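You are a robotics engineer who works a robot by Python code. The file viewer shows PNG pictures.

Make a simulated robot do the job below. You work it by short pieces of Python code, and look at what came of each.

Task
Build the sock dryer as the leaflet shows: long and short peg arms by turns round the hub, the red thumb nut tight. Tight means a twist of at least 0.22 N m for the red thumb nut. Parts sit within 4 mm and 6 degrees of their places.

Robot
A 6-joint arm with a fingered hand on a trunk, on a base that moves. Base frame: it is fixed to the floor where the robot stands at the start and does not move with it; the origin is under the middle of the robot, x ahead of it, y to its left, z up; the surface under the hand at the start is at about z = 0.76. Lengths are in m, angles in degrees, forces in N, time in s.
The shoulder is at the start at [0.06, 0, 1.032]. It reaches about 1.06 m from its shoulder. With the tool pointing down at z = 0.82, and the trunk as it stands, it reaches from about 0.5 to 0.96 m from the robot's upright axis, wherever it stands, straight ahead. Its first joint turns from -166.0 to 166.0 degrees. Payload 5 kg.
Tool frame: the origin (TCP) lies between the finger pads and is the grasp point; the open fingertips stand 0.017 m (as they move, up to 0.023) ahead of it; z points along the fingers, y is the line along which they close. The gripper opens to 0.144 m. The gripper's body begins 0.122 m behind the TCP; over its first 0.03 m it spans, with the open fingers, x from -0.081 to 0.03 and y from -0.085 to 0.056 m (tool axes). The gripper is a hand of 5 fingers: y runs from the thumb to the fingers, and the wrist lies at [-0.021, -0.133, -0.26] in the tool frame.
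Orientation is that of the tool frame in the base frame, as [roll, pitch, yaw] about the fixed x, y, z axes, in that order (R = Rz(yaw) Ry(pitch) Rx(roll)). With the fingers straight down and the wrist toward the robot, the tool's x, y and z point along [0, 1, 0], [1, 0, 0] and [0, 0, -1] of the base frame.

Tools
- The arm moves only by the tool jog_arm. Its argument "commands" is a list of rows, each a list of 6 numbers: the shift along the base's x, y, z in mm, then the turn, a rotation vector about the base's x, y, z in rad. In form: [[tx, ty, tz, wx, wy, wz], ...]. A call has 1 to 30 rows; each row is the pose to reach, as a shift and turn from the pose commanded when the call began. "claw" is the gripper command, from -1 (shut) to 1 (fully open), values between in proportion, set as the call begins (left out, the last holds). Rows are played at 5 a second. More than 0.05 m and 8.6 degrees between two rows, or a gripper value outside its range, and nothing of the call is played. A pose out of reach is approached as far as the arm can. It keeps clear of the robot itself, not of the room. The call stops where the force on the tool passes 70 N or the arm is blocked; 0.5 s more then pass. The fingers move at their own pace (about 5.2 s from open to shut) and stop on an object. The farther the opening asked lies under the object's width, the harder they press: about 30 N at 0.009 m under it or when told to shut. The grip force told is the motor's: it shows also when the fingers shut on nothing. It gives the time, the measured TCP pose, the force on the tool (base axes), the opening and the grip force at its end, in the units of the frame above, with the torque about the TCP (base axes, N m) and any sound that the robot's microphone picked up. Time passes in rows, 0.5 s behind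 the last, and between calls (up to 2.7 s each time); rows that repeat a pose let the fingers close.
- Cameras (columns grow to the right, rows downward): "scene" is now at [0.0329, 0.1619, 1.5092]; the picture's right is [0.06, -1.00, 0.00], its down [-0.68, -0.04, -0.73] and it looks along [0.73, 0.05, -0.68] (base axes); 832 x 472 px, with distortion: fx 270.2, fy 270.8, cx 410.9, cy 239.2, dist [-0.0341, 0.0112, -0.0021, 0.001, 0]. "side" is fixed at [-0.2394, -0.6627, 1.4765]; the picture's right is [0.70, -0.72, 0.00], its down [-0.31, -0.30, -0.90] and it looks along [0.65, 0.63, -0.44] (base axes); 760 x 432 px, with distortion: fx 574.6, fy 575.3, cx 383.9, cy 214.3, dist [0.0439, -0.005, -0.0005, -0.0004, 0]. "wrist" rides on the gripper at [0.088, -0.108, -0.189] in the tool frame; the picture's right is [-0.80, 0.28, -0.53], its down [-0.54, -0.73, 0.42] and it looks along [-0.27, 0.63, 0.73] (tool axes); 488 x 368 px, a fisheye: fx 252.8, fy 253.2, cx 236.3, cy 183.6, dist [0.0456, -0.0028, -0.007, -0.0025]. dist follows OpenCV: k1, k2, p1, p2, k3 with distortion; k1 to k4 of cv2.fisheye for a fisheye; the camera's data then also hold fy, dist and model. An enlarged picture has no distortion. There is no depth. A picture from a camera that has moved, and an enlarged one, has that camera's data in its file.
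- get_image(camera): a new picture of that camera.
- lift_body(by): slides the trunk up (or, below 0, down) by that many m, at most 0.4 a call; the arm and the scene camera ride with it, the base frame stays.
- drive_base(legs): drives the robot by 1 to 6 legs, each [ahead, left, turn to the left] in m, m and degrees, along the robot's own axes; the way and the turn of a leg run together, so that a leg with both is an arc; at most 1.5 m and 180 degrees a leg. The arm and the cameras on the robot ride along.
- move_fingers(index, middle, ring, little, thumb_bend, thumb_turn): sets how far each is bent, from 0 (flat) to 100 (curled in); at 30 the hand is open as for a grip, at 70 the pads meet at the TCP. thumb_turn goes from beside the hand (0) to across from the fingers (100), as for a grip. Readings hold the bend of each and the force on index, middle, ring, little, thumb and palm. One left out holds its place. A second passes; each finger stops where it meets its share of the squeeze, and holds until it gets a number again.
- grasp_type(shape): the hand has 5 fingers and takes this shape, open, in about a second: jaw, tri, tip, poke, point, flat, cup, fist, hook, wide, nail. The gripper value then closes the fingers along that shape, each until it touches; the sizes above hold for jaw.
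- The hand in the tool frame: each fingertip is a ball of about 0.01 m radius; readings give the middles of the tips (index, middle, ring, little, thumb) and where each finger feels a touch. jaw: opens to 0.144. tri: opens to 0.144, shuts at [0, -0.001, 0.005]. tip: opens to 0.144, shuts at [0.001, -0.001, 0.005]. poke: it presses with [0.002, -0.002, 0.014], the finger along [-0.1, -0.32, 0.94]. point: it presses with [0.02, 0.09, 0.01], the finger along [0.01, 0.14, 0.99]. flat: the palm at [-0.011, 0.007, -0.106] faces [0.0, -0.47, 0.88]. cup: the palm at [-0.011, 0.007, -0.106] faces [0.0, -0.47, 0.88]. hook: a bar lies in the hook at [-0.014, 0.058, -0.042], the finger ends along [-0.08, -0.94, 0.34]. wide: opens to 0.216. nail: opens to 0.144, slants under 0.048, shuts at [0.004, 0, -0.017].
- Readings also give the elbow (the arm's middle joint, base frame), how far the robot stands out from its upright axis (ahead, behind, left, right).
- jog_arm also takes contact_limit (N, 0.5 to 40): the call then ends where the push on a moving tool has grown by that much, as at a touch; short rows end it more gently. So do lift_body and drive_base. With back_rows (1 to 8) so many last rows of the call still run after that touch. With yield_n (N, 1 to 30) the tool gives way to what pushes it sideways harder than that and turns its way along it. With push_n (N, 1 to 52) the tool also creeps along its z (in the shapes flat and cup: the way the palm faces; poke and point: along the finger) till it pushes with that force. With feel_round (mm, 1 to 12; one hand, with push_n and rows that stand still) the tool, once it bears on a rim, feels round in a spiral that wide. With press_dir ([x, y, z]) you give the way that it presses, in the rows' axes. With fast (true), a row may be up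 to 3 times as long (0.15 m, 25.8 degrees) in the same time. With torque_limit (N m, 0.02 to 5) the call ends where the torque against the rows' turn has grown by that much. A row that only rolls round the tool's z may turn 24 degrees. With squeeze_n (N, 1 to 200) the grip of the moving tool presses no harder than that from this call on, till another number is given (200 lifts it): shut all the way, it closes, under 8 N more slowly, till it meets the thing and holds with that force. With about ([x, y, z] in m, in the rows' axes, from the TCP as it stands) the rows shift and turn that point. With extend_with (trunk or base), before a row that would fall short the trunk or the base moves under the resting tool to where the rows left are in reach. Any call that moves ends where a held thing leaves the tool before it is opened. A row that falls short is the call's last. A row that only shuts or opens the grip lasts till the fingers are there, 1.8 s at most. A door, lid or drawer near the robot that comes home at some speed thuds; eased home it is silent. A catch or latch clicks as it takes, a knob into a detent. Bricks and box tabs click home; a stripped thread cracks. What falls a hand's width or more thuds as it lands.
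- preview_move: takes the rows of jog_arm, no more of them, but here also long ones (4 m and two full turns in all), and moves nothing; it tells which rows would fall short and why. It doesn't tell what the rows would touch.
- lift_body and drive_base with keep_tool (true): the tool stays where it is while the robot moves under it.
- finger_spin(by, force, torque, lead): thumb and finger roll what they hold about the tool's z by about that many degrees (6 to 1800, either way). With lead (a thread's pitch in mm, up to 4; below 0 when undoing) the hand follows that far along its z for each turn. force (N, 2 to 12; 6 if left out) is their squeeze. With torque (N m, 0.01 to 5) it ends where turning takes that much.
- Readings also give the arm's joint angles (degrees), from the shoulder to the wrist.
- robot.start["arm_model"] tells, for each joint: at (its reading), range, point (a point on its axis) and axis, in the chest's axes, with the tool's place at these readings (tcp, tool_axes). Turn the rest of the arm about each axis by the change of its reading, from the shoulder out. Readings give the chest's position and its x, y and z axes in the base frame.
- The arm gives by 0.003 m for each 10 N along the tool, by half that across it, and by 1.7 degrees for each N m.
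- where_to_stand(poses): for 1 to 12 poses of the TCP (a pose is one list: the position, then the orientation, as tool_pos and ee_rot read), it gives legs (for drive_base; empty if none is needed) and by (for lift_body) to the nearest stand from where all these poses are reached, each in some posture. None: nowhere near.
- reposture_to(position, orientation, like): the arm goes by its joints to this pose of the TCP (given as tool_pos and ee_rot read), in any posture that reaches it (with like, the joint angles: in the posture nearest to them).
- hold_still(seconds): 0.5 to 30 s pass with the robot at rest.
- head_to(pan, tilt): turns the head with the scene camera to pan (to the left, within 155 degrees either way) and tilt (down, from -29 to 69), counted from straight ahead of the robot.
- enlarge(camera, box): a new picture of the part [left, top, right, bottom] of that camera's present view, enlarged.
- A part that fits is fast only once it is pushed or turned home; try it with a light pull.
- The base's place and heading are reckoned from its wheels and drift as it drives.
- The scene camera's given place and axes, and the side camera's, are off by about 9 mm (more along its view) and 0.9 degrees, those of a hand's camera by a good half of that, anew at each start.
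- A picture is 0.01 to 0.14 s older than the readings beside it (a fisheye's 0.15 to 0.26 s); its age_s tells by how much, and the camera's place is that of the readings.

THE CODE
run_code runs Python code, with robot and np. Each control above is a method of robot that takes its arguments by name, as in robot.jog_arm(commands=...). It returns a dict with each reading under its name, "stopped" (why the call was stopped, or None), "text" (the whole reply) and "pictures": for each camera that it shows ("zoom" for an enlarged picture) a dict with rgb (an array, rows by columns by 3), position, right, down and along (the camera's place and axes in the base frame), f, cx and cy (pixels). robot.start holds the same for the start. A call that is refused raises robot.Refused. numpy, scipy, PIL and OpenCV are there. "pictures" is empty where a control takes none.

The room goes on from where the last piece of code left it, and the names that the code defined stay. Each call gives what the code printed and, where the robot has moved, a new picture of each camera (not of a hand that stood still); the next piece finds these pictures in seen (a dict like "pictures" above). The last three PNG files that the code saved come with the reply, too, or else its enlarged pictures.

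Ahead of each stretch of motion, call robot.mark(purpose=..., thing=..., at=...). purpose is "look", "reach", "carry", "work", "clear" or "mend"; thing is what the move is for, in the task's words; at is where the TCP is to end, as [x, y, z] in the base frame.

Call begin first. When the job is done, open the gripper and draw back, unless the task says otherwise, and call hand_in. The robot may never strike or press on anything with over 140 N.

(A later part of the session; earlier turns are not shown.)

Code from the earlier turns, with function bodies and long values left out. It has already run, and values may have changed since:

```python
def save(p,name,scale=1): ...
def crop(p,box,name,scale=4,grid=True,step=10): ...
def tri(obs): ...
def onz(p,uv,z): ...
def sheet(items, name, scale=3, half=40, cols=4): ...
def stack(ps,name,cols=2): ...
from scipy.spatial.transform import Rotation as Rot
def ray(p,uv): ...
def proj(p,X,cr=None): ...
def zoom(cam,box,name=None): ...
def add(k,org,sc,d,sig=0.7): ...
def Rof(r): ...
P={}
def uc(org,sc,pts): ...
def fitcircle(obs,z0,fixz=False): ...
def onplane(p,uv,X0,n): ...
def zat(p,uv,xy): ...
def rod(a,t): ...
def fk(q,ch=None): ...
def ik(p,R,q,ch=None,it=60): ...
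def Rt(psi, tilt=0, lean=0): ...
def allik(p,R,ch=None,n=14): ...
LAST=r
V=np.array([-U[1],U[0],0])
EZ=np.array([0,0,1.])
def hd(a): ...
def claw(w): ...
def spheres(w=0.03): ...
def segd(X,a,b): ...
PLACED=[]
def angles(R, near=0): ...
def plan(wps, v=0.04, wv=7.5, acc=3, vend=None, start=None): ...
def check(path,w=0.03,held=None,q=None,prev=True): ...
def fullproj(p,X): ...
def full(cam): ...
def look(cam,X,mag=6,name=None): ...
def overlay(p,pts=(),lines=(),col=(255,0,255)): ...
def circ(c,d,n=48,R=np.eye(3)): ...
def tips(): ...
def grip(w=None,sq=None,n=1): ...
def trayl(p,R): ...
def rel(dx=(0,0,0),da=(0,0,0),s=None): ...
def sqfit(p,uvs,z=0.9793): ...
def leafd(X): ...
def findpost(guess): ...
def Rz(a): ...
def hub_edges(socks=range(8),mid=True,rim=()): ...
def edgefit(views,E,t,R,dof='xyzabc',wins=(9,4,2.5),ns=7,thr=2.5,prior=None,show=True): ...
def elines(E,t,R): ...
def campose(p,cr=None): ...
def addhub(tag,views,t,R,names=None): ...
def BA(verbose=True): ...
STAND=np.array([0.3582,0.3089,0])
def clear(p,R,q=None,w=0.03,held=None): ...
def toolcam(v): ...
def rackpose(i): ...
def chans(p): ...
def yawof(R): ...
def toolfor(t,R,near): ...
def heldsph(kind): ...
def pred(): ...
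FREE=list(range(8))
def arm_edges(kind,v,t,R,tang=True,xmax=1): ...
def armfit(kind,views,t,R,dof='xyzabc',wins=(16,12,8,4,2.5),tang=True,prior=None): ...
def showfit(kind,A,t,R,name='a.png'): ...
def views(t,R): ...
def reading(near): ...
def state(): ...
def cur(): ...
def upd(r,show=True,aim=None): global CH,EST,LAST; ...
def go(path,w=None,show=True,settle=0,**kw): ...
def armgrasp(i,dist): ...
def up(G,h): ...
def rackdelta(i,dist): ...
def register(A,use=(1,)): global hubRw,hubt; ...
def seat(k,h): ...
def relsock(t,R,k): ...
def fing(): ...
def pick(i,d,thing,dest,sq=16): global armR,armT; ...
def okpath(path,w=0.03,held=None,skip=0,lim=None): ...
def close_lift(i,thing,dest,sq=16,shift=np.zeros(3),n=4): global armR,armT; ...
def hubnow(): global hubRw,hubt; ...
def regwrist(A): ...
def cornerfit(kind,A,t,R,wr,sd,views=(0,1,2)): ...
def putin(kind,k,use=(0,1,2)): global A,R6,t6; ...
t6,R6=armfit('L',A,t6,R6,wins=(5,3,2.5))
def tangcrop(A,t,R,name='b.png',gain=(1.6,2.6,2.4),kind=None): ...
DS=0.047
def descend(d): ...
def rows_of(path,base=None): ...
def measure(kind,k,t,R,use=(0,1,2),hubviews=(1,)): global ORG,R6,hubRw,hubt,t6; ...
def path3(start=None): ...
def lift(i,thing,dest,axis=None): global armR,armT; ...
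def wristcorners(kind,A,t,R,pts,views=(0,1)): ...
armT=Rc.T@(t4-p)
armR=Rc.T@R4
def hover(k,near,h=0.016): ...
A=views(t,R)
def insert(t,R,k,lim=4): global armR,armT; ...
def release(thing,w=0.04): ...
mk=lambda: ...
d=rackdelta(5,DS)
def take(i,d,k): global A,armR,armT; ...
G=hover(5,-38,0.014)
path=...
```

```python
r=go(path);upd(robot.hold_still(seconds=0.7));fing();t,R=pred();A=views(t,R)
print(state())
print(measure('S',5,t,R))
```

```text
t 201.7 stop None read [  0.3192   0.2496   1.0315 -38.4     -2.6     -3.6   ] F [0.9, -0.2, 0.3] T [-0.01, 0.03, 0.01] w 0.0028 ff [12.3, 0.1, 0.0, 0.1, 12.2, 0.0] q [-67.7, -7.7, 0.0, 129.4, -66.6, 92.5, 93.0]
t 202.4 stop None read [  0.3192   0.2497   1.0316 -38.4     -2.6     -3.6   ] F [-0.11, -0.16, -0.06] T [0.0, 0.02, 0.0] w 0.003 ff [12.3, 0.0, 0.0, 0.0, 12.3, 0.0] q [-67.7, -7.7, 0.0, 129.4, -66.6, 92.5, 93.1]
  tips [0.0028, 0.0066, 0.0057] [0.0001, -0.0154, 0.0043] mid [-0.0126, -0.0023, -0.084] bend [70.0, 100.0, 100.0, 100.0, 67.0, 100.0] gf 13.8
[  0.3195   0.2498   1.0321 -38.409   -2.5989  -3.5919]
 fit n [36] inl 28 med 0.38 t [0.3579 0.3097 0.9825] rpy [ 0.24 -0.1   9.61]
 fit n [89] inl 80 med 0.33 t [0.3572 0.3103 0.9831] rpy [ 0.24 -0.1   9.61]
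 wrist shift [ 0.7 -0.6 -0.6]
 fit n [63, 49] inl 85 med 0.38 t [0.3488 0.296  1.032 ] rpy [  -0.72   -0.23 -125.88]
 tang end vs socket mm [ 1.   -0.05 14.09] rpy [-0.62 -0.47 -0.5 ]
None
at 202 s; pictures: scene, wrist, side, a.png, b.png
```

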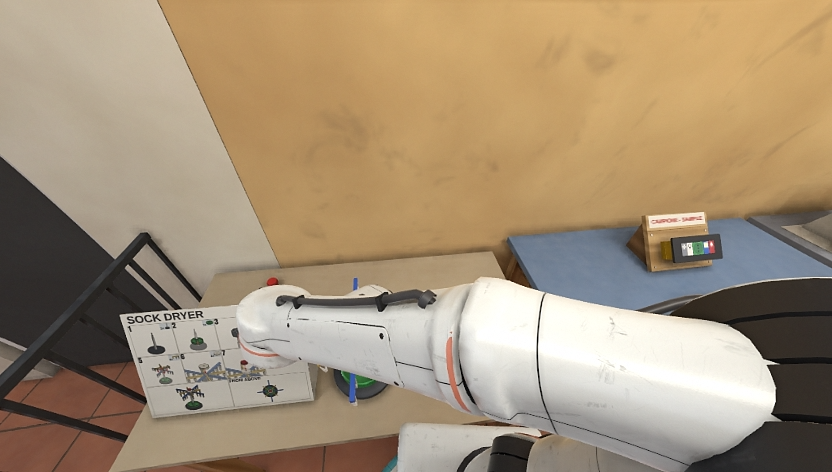

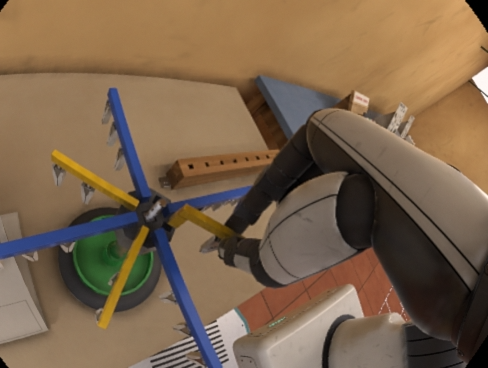

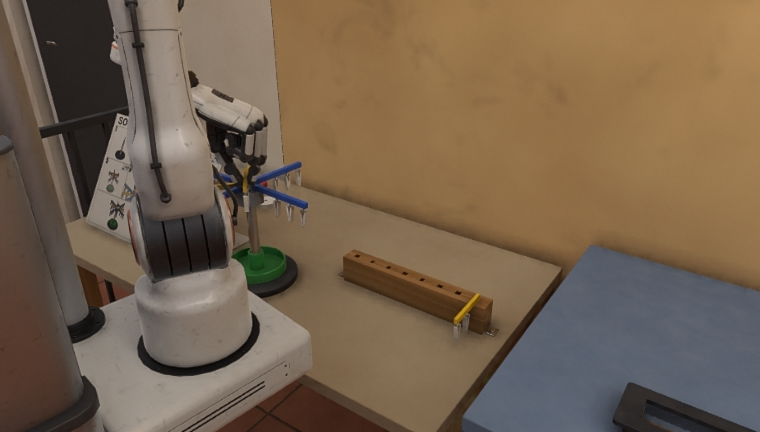

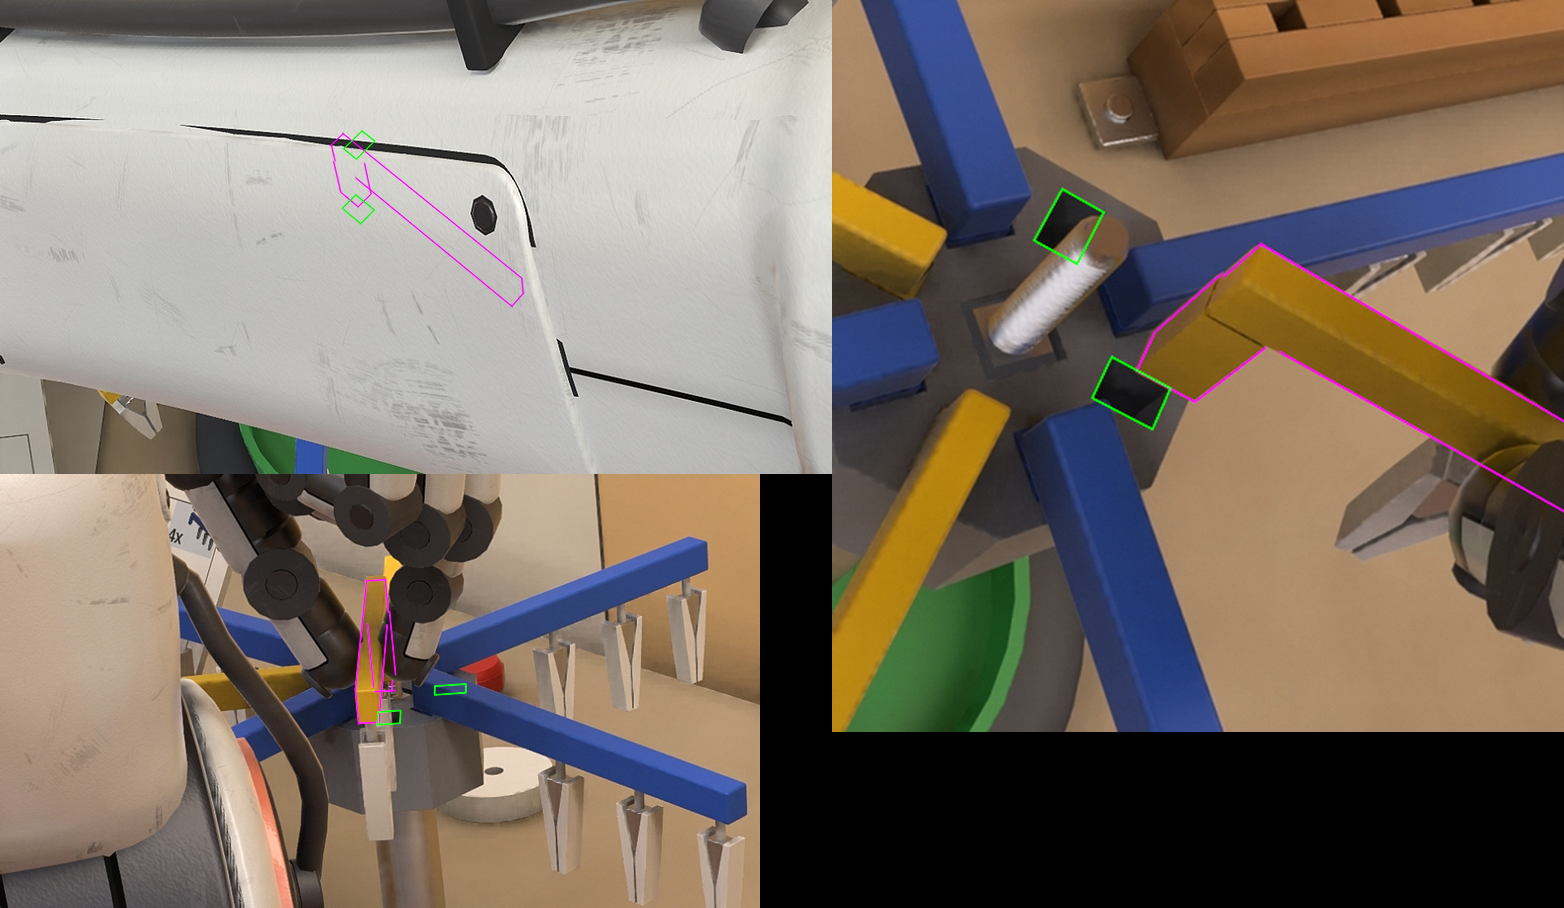

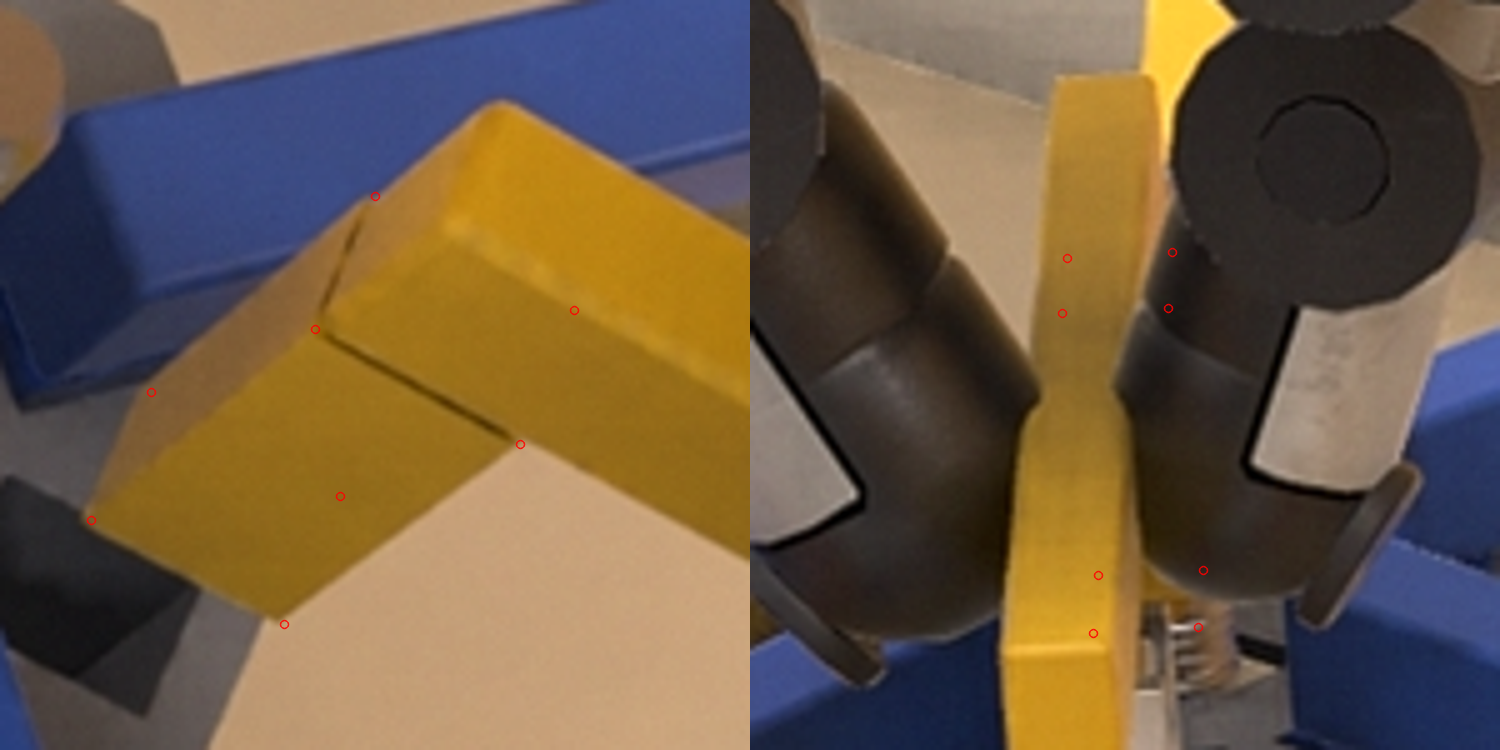

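```python
r=putin('S',5)
print(state())
```

```text
tang end vs socket mm [ 1.   -0.05 14.09] rpy [-0.62 -0.47 -0.5 ]
t 204.7 stop stopped in row 9: the force on the tool changed by as much as was asked; the commanded pose now lies on the row's line, as far along as the tool got read [  0.3199   0.2498   1.0128 -37.9     -2.3     -4.    ] F [0.0, -0.9, 0.1] T [0.0, 0.01, 0.0] w 0.003 ff [12.3, 0.0, 0.1, 0.0, 12.2, 0.1] q [-68.1, -6.1, 0.0, 131.1, -66.3, 89.2, 96.8] stopped in row 9: the force on the tool changed by as much as was asked; the commanded pose now lies on the row's line, as far along as the tool got
 fit n [72] inl 63 med 0.33 t [0.3561 0.3097 0.9842] rpy [ 0.24 -0.1   9.61]
 wrist shift [ 1.9 -0.  -1.7]
 fit n [72, 25] inl 68 med 0.46 t [0.3488 0.2965 1.0133] rpy [   0.52    0.64 -126.2 ]
 tang end vs socket mm [ 0.17  0.42 -4.71] rpy [ 0.62  0.4  -0.81]
[  0.3199   0.2498   1.0128 -37.9     -2.3     -4.    ]
at 205 s; pictures: scene, wrist, side, a.png
```

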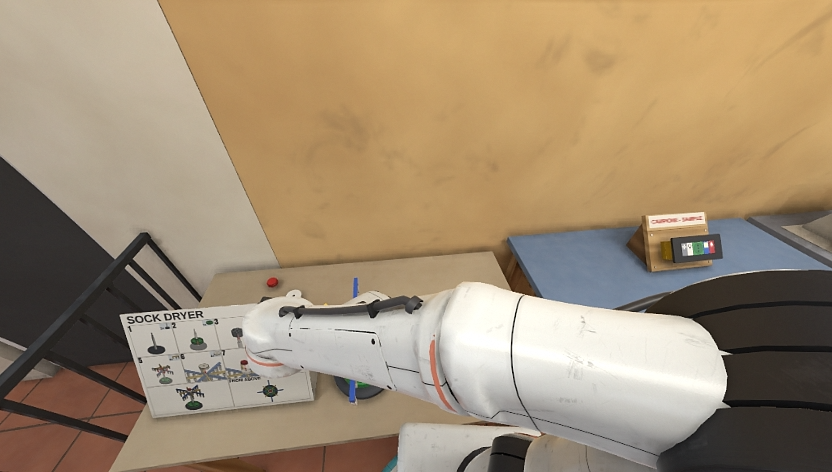

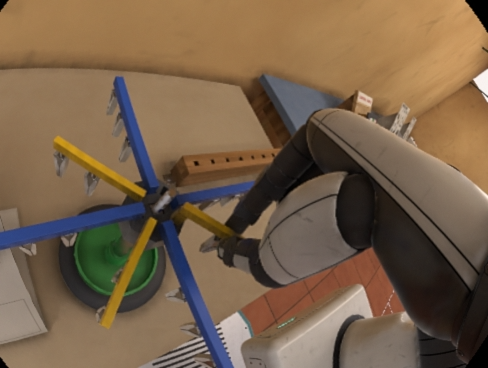

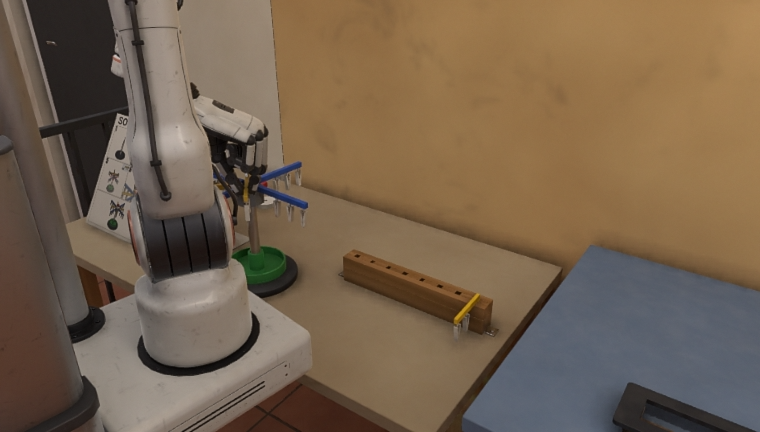

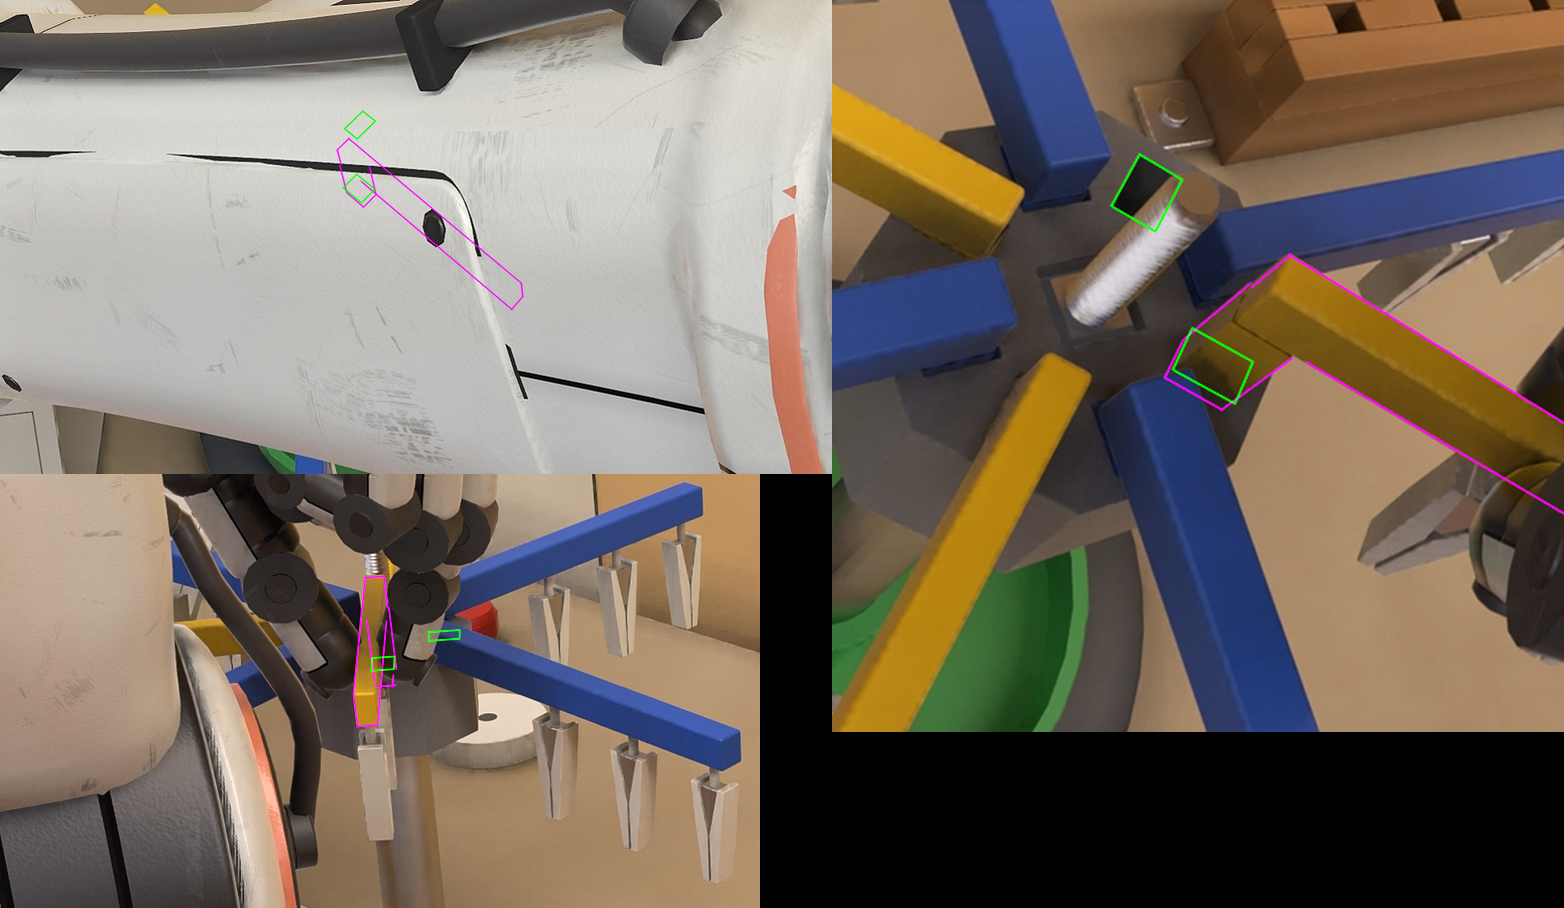

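```python
s=state();G2=toolfor(*seat(5,-0.0236),s[3]);print(s,G2)
# keep the angles, follow straight down
D=G2-s;D[3:]*=0.5
t0_,R0_=t6,R6
path=np.array([rel(-EZ*d) for d in (0.002,0.0055,0.0095,0.0135,0.017,0.0189)])
r=go(path,contact_limit=5)
t,R=pred();A=views(t,R)
if not r['stopped']: FREE.remove(5)
regwrist(A);t6,R6=armfit('S',A[1:],t,R,'xyzbc',tang=False,wins=(6,4,2.5));e=relsock(t6,R6,5);showfit('S',A,t6,R6)
```

```text
[  0.3199   0.2498   1.0128 -37.9     -2.3     -4.    ] [  0.3201   0.2505   0.994  -37.9363  -2.1009  -4.1925]
t 206.3 stop None read [  0.3197   0.2509   0.9927 -37.9     -2.3     -4.    ] F [-0.1, 0.7, 0.3] T [-0.01, 0.01, -0.02] w 0.003 ff [12.2, 0.1, 0.0, 0.1, 12.0, 0.0] q [-68.1, -4.3, 0.0, 132.3, -65.7, 86.3, 99.9]
 fit n [69] inl 63 med 0.35 t [0.3568 0.3113 0.9834] rpy [ 0.24 -0.1   9.61]
 wrist shift [ 1.2 -1.6 -0.9]
 fit n [71, 24] inl 74 med 0.58 t [0.349  0.2967 0.9942] rpy [  -0.26    0.08 -126.06]
 tang end vs socket mm [  0.3    0.04 -23.7 ] rpy [-0.15 -0.16 -0.67]
at 206 s; pictures: scene, wrist, side, a.png
```

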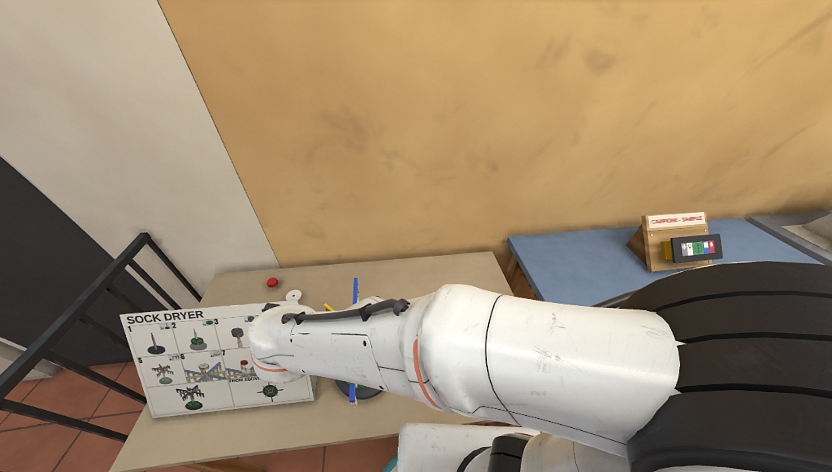

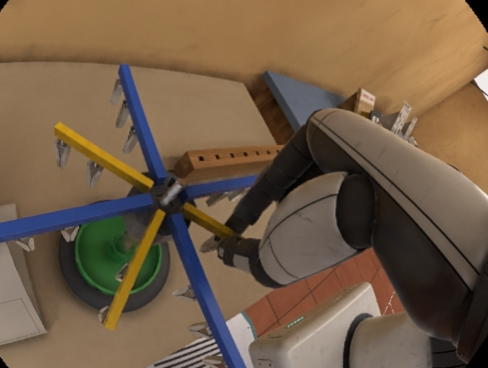

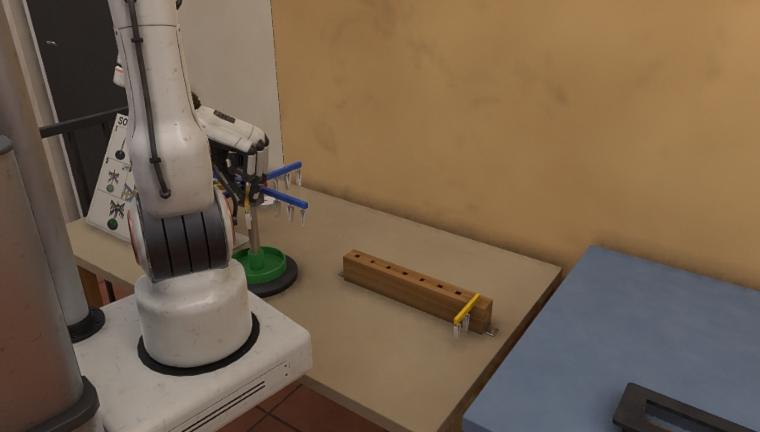

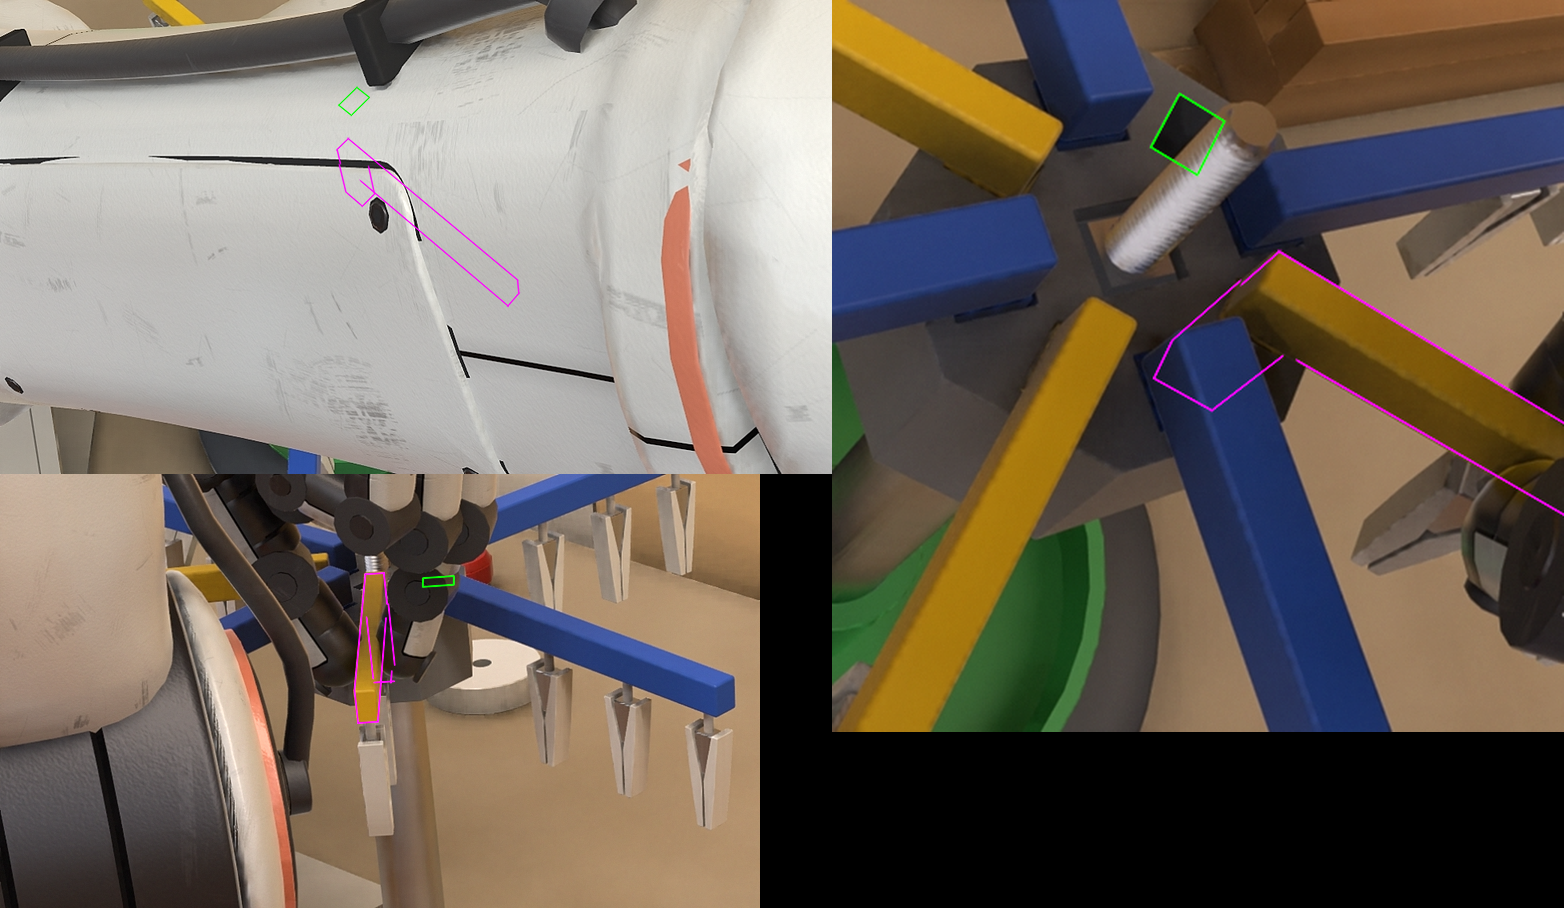

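```python
PLACED.append((235,0.11))
G=armgrasp(8,DS);print(G,FREE)
def mk():
    s=state()
    return plan([rel(0.04*EZ),np.r_[0.37,0.16,1.055,-48,-3,-4],np.r_[0.46,0.0,1.01,-70,-3,-4],up(G,0.075),up(G,0.025)])
okpath(np.vstack([mk(),G]),0.04,skip=3)
release('short peg arm')
robot.mark(purpose='reach',thing='short peg arm',at=G[:3].round(4).tolist())
r=go(mk(),settle=1);fing()
d=rackdelta(8,DS);H=hubnow()
```

```text
[  0.508   -0.1602   0.8322 -84.      -3.      -4.    ] [7]
rows 18 {'post': (88, 3), 'leaf': (217, 3), 'table': (53, 17), 'wall': (225, 17), 'arms': (42, 5), 'hub': (87, 3)} jump 6.6 [  1.  25.   0. 125. -77.  56. 117.] every row is in reach
t 208.5 stop None read [  0.3158   0.2551   0.9924 -37.9     -2.3     -4.    ] F [-0.5, -0.7, -0.2] T [0.01, 0.02, 0.02] w 0.0416 ff [0.1, 0.0, 0.1, 0.0, 0.0, 0.0] q [-68.8, -4.0, 0.0, 132.1, -65.6, 86.6, 100.3]
  tips [-0.001, 0.0317, 0.0053] [-0.0002, -0.0312, 0.0037] mid [-0.0118, -0.0063, -0.0663] bend [58.0, 93.0, 95.0, 96.0, 58.0, 100.0] gf 0.1
t 212.8 stop None read [  0.508   -0.1606   0.8588 -84.2     -2.8     -4.3   ] F [0.4, -0.2, 0.1] T [-0.02, 0.03, 0.01] w 0.0416 ff [0.0, 0.1, 0.1, 0.1, 0.1, 0.1] q [1.4, 20.8, 0.0, 125.4, -75.5, 57.7, 113.5]
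  tips [-0.001, 0.0317, 0.0053] [-0.0002, -0.0312, 0.0037] mid [-0.0118, -0.0063, -0.0663] bend [58.0, 93.0, 95.0, 96.0, 58.0, 100.0] gf 0.0
 fit n [22] inl 15 med 0.42 t [ 0.5595 -0.1477  0.8352] rpy [   0.      2.18 -170.47]
 seen-known [0.  1.2 0. ] toolcam-est [ 0.1  1.4 -2.6] delta cam [ -0.1  -0.1 -22.9] delta est [  0.    0.1 -25.5]
 fit n [63, 28] inl 78 med 0.32 t [0.3581 0.3099 0.9817] rpy [-1.17 -0.93  8.85]
at 213 s; pictures: scene, wrist, side, a.png
```

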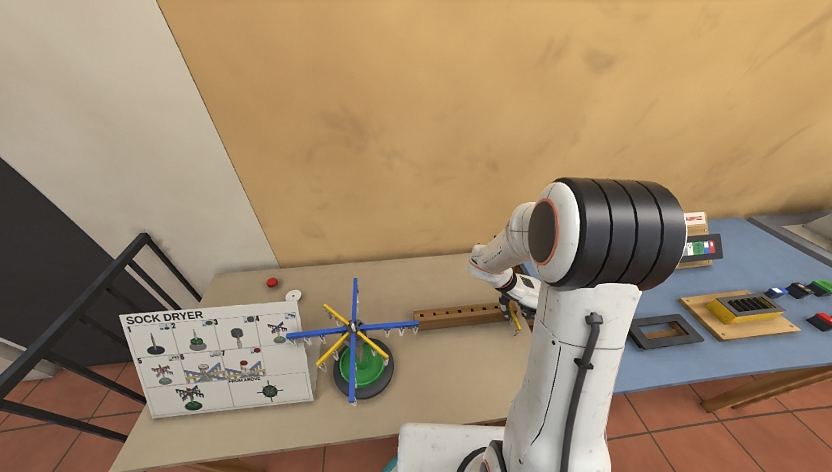

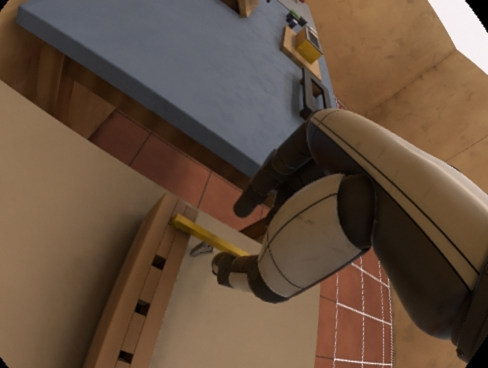

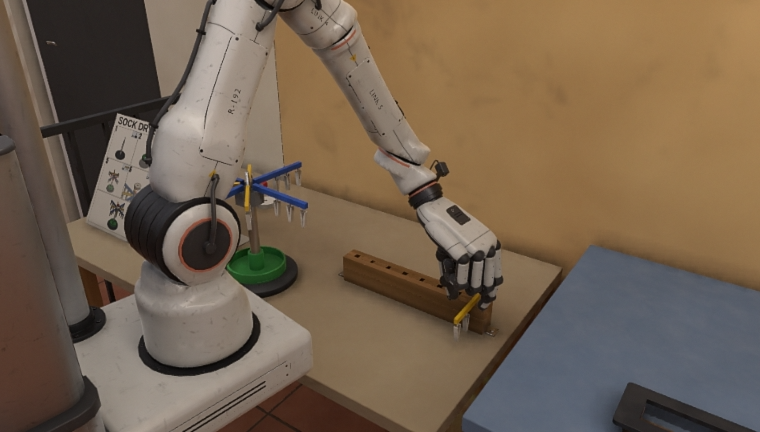

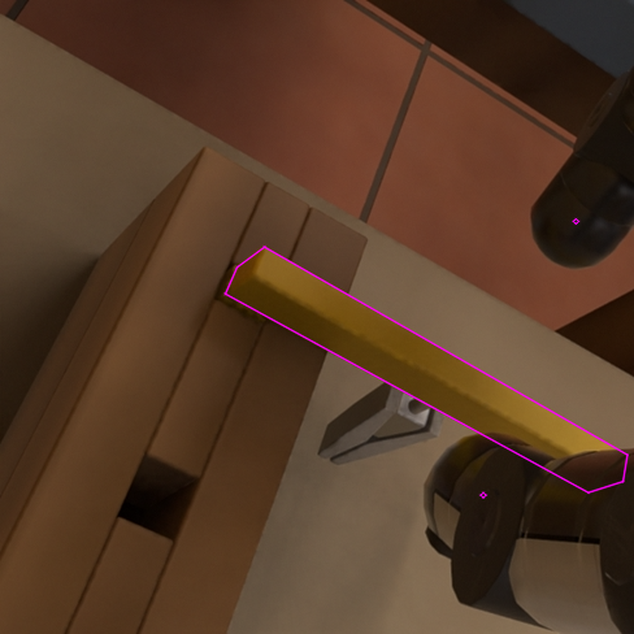

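```python
hubt=np.array([0.3579,0.3098,0.9824]);hubRw=Rz(9.45)
Hs=H
t,R=take(8,d,7)
stack([overlay(h,[],elines(hub_edges(FREE,mid=False,rim=range(8)),hubt,hubRw)) for h in Hs],'b.png',2)
```

```text
t 214.4 stop None read [  0.5078  -0.1606   0.8322 -84.2     -2.8     -4.3   ] F [0.2, -0.5, 0.3] T [0.0, 0.0, 0.01] w 0.0416 ff [0.0, 0.1, 0.0, 0.0, 0.1, 0.0] q [1.4, 24.3, 0.0, 125.2, -77.5, 55.8, 117.9]
  tips [-0.001, 0.0317, 0.0053] [-0.0002, -0.0312, 0.0037] mid [-0.0118, -0.0063, -0.0663] bend [58.0, 93.0, 95.0, 96.0, 58.0, 100.0] gf 0.0
t 217.4 stop None read [  0.5076  -0.1605   0.8326 -84.2     -2.8     -4.3   ] F [0.02, 0.05, 0.23] T [0.01, -0.01, -0.02] w 0.0014 ff [13.5, 0.0, 0.1, 0.0, 13.5, 0.0] q [1.4, 24.2, 0.0, 125.3, -77.5, 55.8, 117.9]
  tips [0.0031, 0.0089, 0.0059] [-0.0001, -0.013, 0.0047] mid [-0.0123, -0.0035, -0.0828] bend [69.0, 100.0, 100.0, 100.0, 69.0, 100.0] gf 14.3
[[0.0004, 0.0016, 0.0051], None, None, None, [0.0017, -0.0046, 0.0048]]
 fit n [53, 37] inl 68 med 0.53 t [ 0.5595 -0.1489  0.8352] rpy [  -0.33    0.32 -169.64]
 straighten mm [-0.1185  0.708   0.    ]
t 219.0 stop None read [  0.5077  -0.1603   0.8627 -84.2     -2.8     -4.3   ] F [0.5, 0.9, -0.6] T [0.01, -0.01, -0.01] w 0.0014 ff [13.4, 0.0, 0.1, 0.0, 13.3, 0.1] q [1.4, 20.1, 0.0, 125.4, -75.1, 58.1, 112.6]
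  tips [0.0031, 0.0089, 0.0059] [-0.0001, -0.013, 0.0047] mid [-0.0123, -0.0035, -0.0828] bend [69.0, 100.0, 100.0, 100.0, 69.0, 100.0] gf 13.9
 fit n [50, 41] inl 80 med 0.28 t [ 0.559  -0.1489  0.865 ] rpy [   2.23    0.59 -169.59]
in hand before [ 0.0524 -0.0058 -0.0055] now [ 0.052  -0.0059 -0.0054]
at 219 s; pictures: scene, wrist, side, a.png, b.png
```

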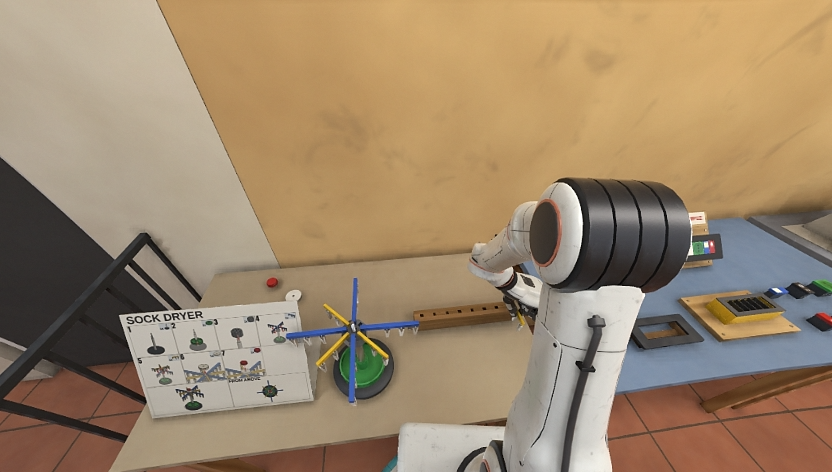

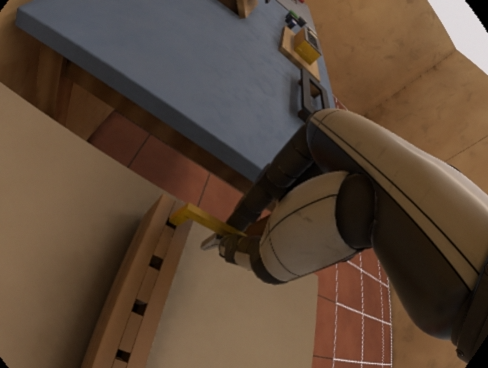

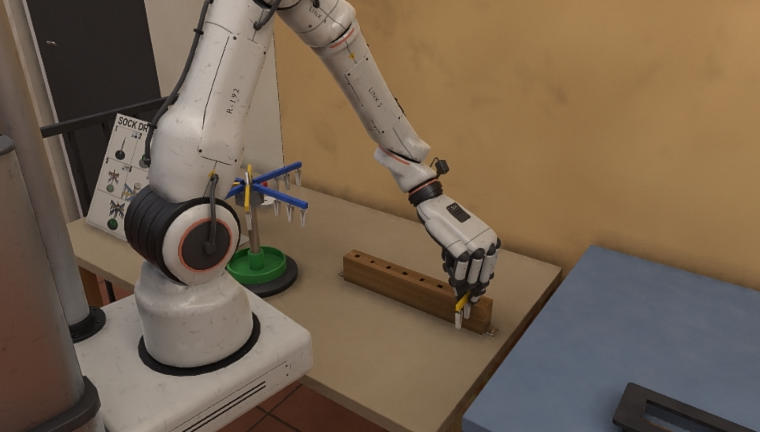

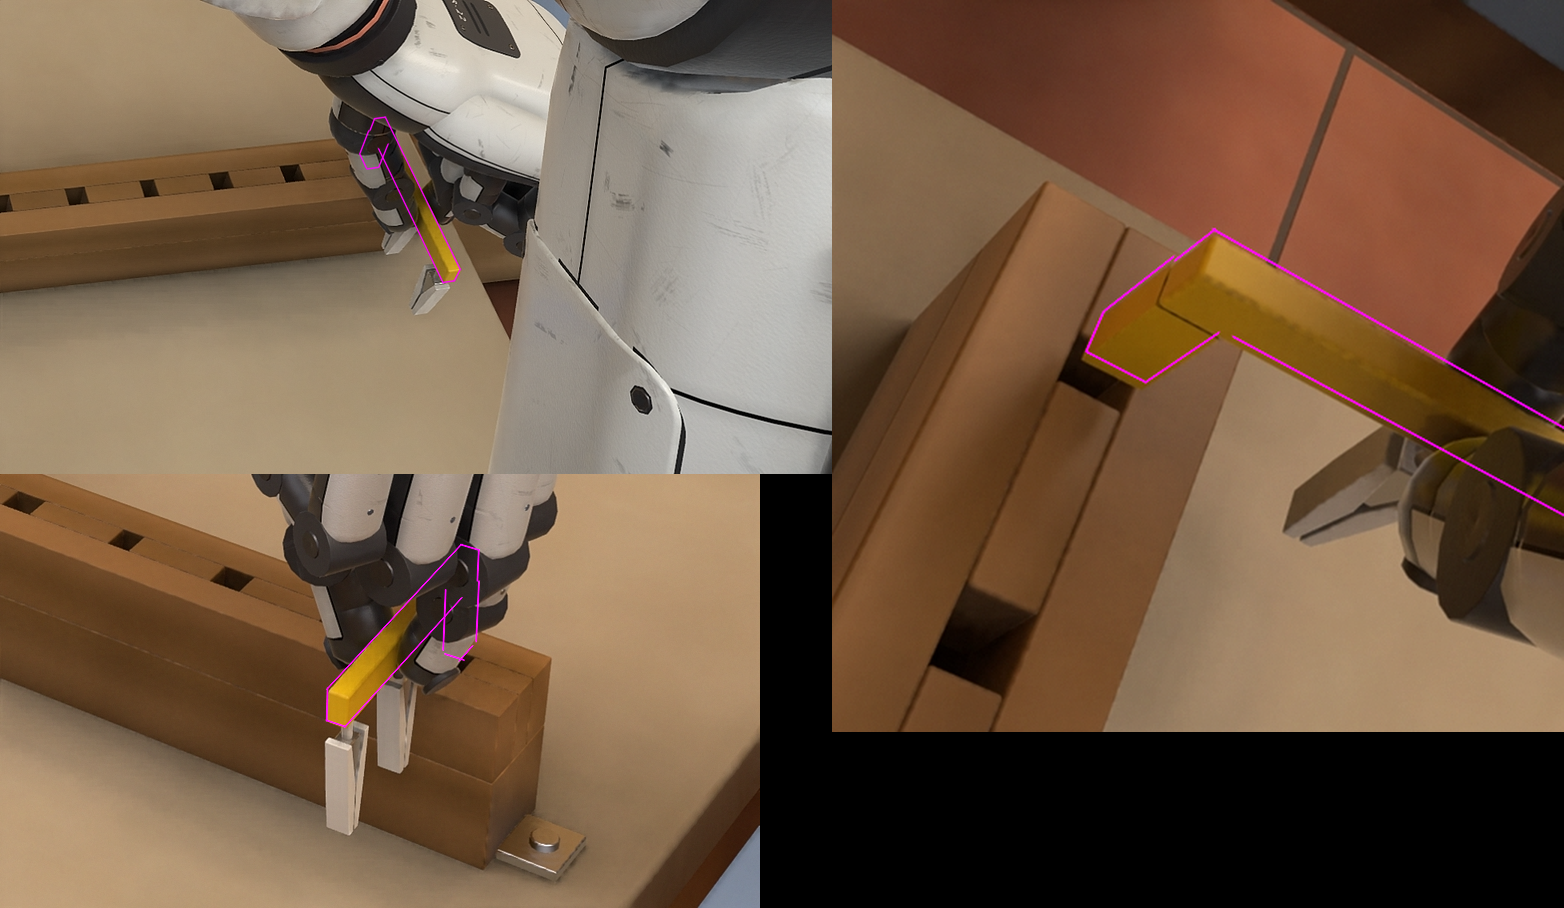

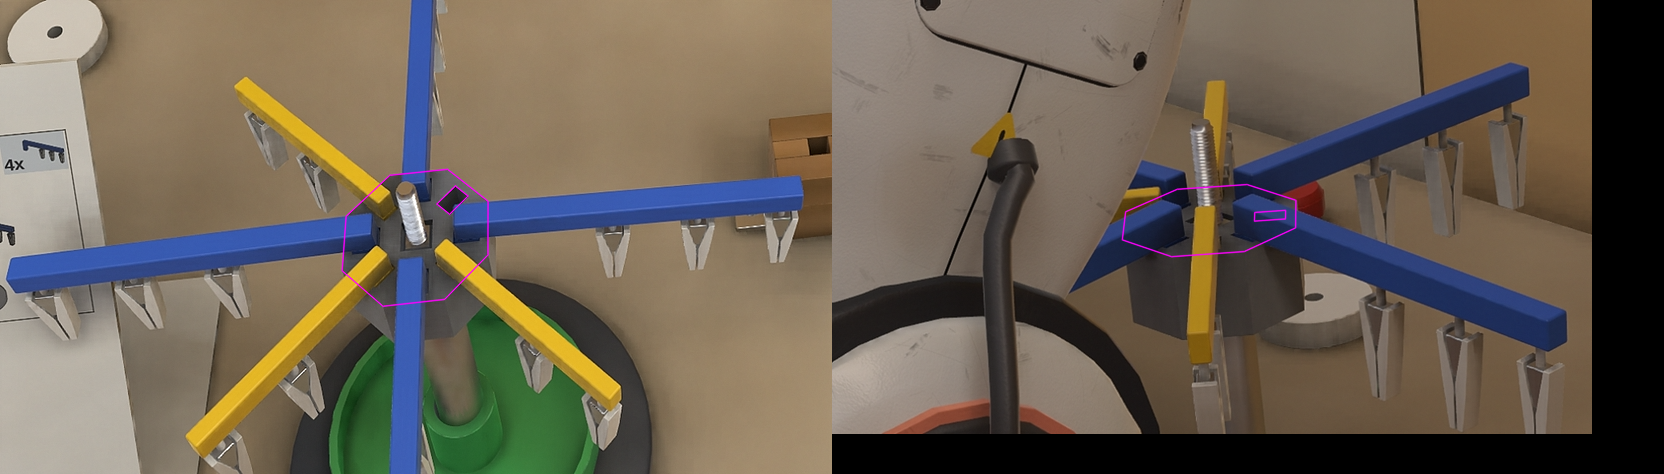

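```python
G=hover(7,52,0.014);print(G)
path=plan([rel(0.05*EZ),np.r_[0.50,-0.03,1.04,-45,-3,-4],np.r_[0.46,0.16,1.085,25,-3,-4],up(G,0.035),G],wv=8.3)
q=check(path,0.008,heldsph('S'))
q=np.array(LAST['joint angles'],float)
for s in path:
    q,ok=ik(s[:3],Rt(*s[3:]),q);print(s.round(3),q.round())
Wv=[look(c_,P['wash'][:2].tolist()+[0.77],14) for c_ in('scene','side')]+[look(c_,P['nut'][:2].tolist()+[0.775],14) for c_ in('scene','side')]
stack([overlay(v,[],[circ(np.r_[P['wash'][:2],0.7738],0.056),circ(np.r_[P['nut'][:2],0.780],0.035)]) for v in Wv],'a.png',2)
```

```text
[ 0.417   0.2701  1.03   50.0404 -3.6287 -2.0163]
rows 22 clear {'post': (6, 21), 'leaf': (137, 21), 'table': (60, 0), 'wall': (225, 0), 'arms': (11, 21), 'hub': (15, 21)} qend [-30. -16.   0. 137.  18.  27. -48.] max joint step 13.9
every row is in reach
fingertips at the last pose, as now bent (base frame): [[0.422, 0.279, 1.024], [0.419, 0.262, 1.113], [0.434, 0.244, 1.124], [0.446, 0.232, 1.133], [0.41, 0.26, 1.025]]
[  0.508  -0.161   0.875 -84.131  -2.869  -4.197] [  1.  19.   0. 125. -74.  59. 110.]
[  0.508  -0.161   0.901 -84.131  -2.869  -4.197] [  1.  15.   0. 125. -73.  62. 106.]
[  0.507  -0.153   0.937 -81.952  -2.88   -4.181] [  0.  10.   0. 125. -71.  64.  99.]
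[  0.506  -0.13    0.968 -75.341  -2.911  -4.134] [ -2.   5.   0. 127. -70.  64.  93.]
[  0.505  -0.103   0.993 -67.499  -2.944  -4.084] [ -5.  -1.   0. 129. -69.  63.  87.]
[  0.503  -0.077   1.013 -59.611  -2.972  -4.042] [ -8.  -6.   0. 130. -68.  62.  82.]
[  0.502  -0.051   1.03  -51.722  -2.992  -4.011] [-10. -10.   0. 132. -66.  59.  76.]
[  0.5    -0.026   1.041 -43.833  -3.     -4.   ] [-13. -13.   0. 133. -65.  57.  71.]
[  0.497  -0.004   1.05  -35.944  -3.     -4.   ] [-14. -16.   0. 134. -62.  53.  65.]
[  0.494   0.017   1.058 -28.055  -3.     -4.   ] [-15. -19.   0. 135. -58.  49.  58.]
[  0.491   0.036   1.064 -20.166  -3.     -4.   ] [-16. -21.   0. 136. -54.  45.  51.]
[  0.487   0.056   1.07  -12.277  -3.     -4.   ] [-16. -23.   0. 137. -47.  41.  41.]
[ 0.482  0.075  1.075 -4.388 -3.    -4.   ] [-16. -24.   0. 137. -40.  37.  31.]
[ 0.477  0.096  1.079  3.501 -3.    -4.   ] [-16. -25.   0. 137. -31.  35.  18.]
[ 0.472  0.117  1.082 11.39  -3.    -4.   ] [-17. -26.   0. 137. -21.  33.   4.]
[ 0.465  0.141  1.084 19.279 -3.    -4.   ] [-17. -26.   0. 137. -10.  32. -10.]
[ 0.458  0.168  1.085 27.167 -3.01  -3.97 ] [-19. -25.   0. 136.  -2.  32. -22.]
[ 0.446  0.201  1.083 35.042 -3.147 -3.537] [-22. -24.   0. 135.   4.  33. -31.]
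[ 0.432  0.236  1.078 42.762 -3.368 -2.839] [-26. -22.   0. 134.   8.  34. -38.]
[ 0.418  0.269  1.068 49.783 -3.619 -2.049] [-30. -19.   0. 133.  12.  33. -44.]
[ 0.417  0.27   1.043 50.04  -3.629 -2.016] [-30. -17.   0. 136.  16.  29. -46.]
[ 0.417  0.27   1.03  50.04  -3.629 -2.016] [-30. -16.   0. 137.  18.  27. -48.]
at 219 s; pictures: scene, wrist, side, a.png
```

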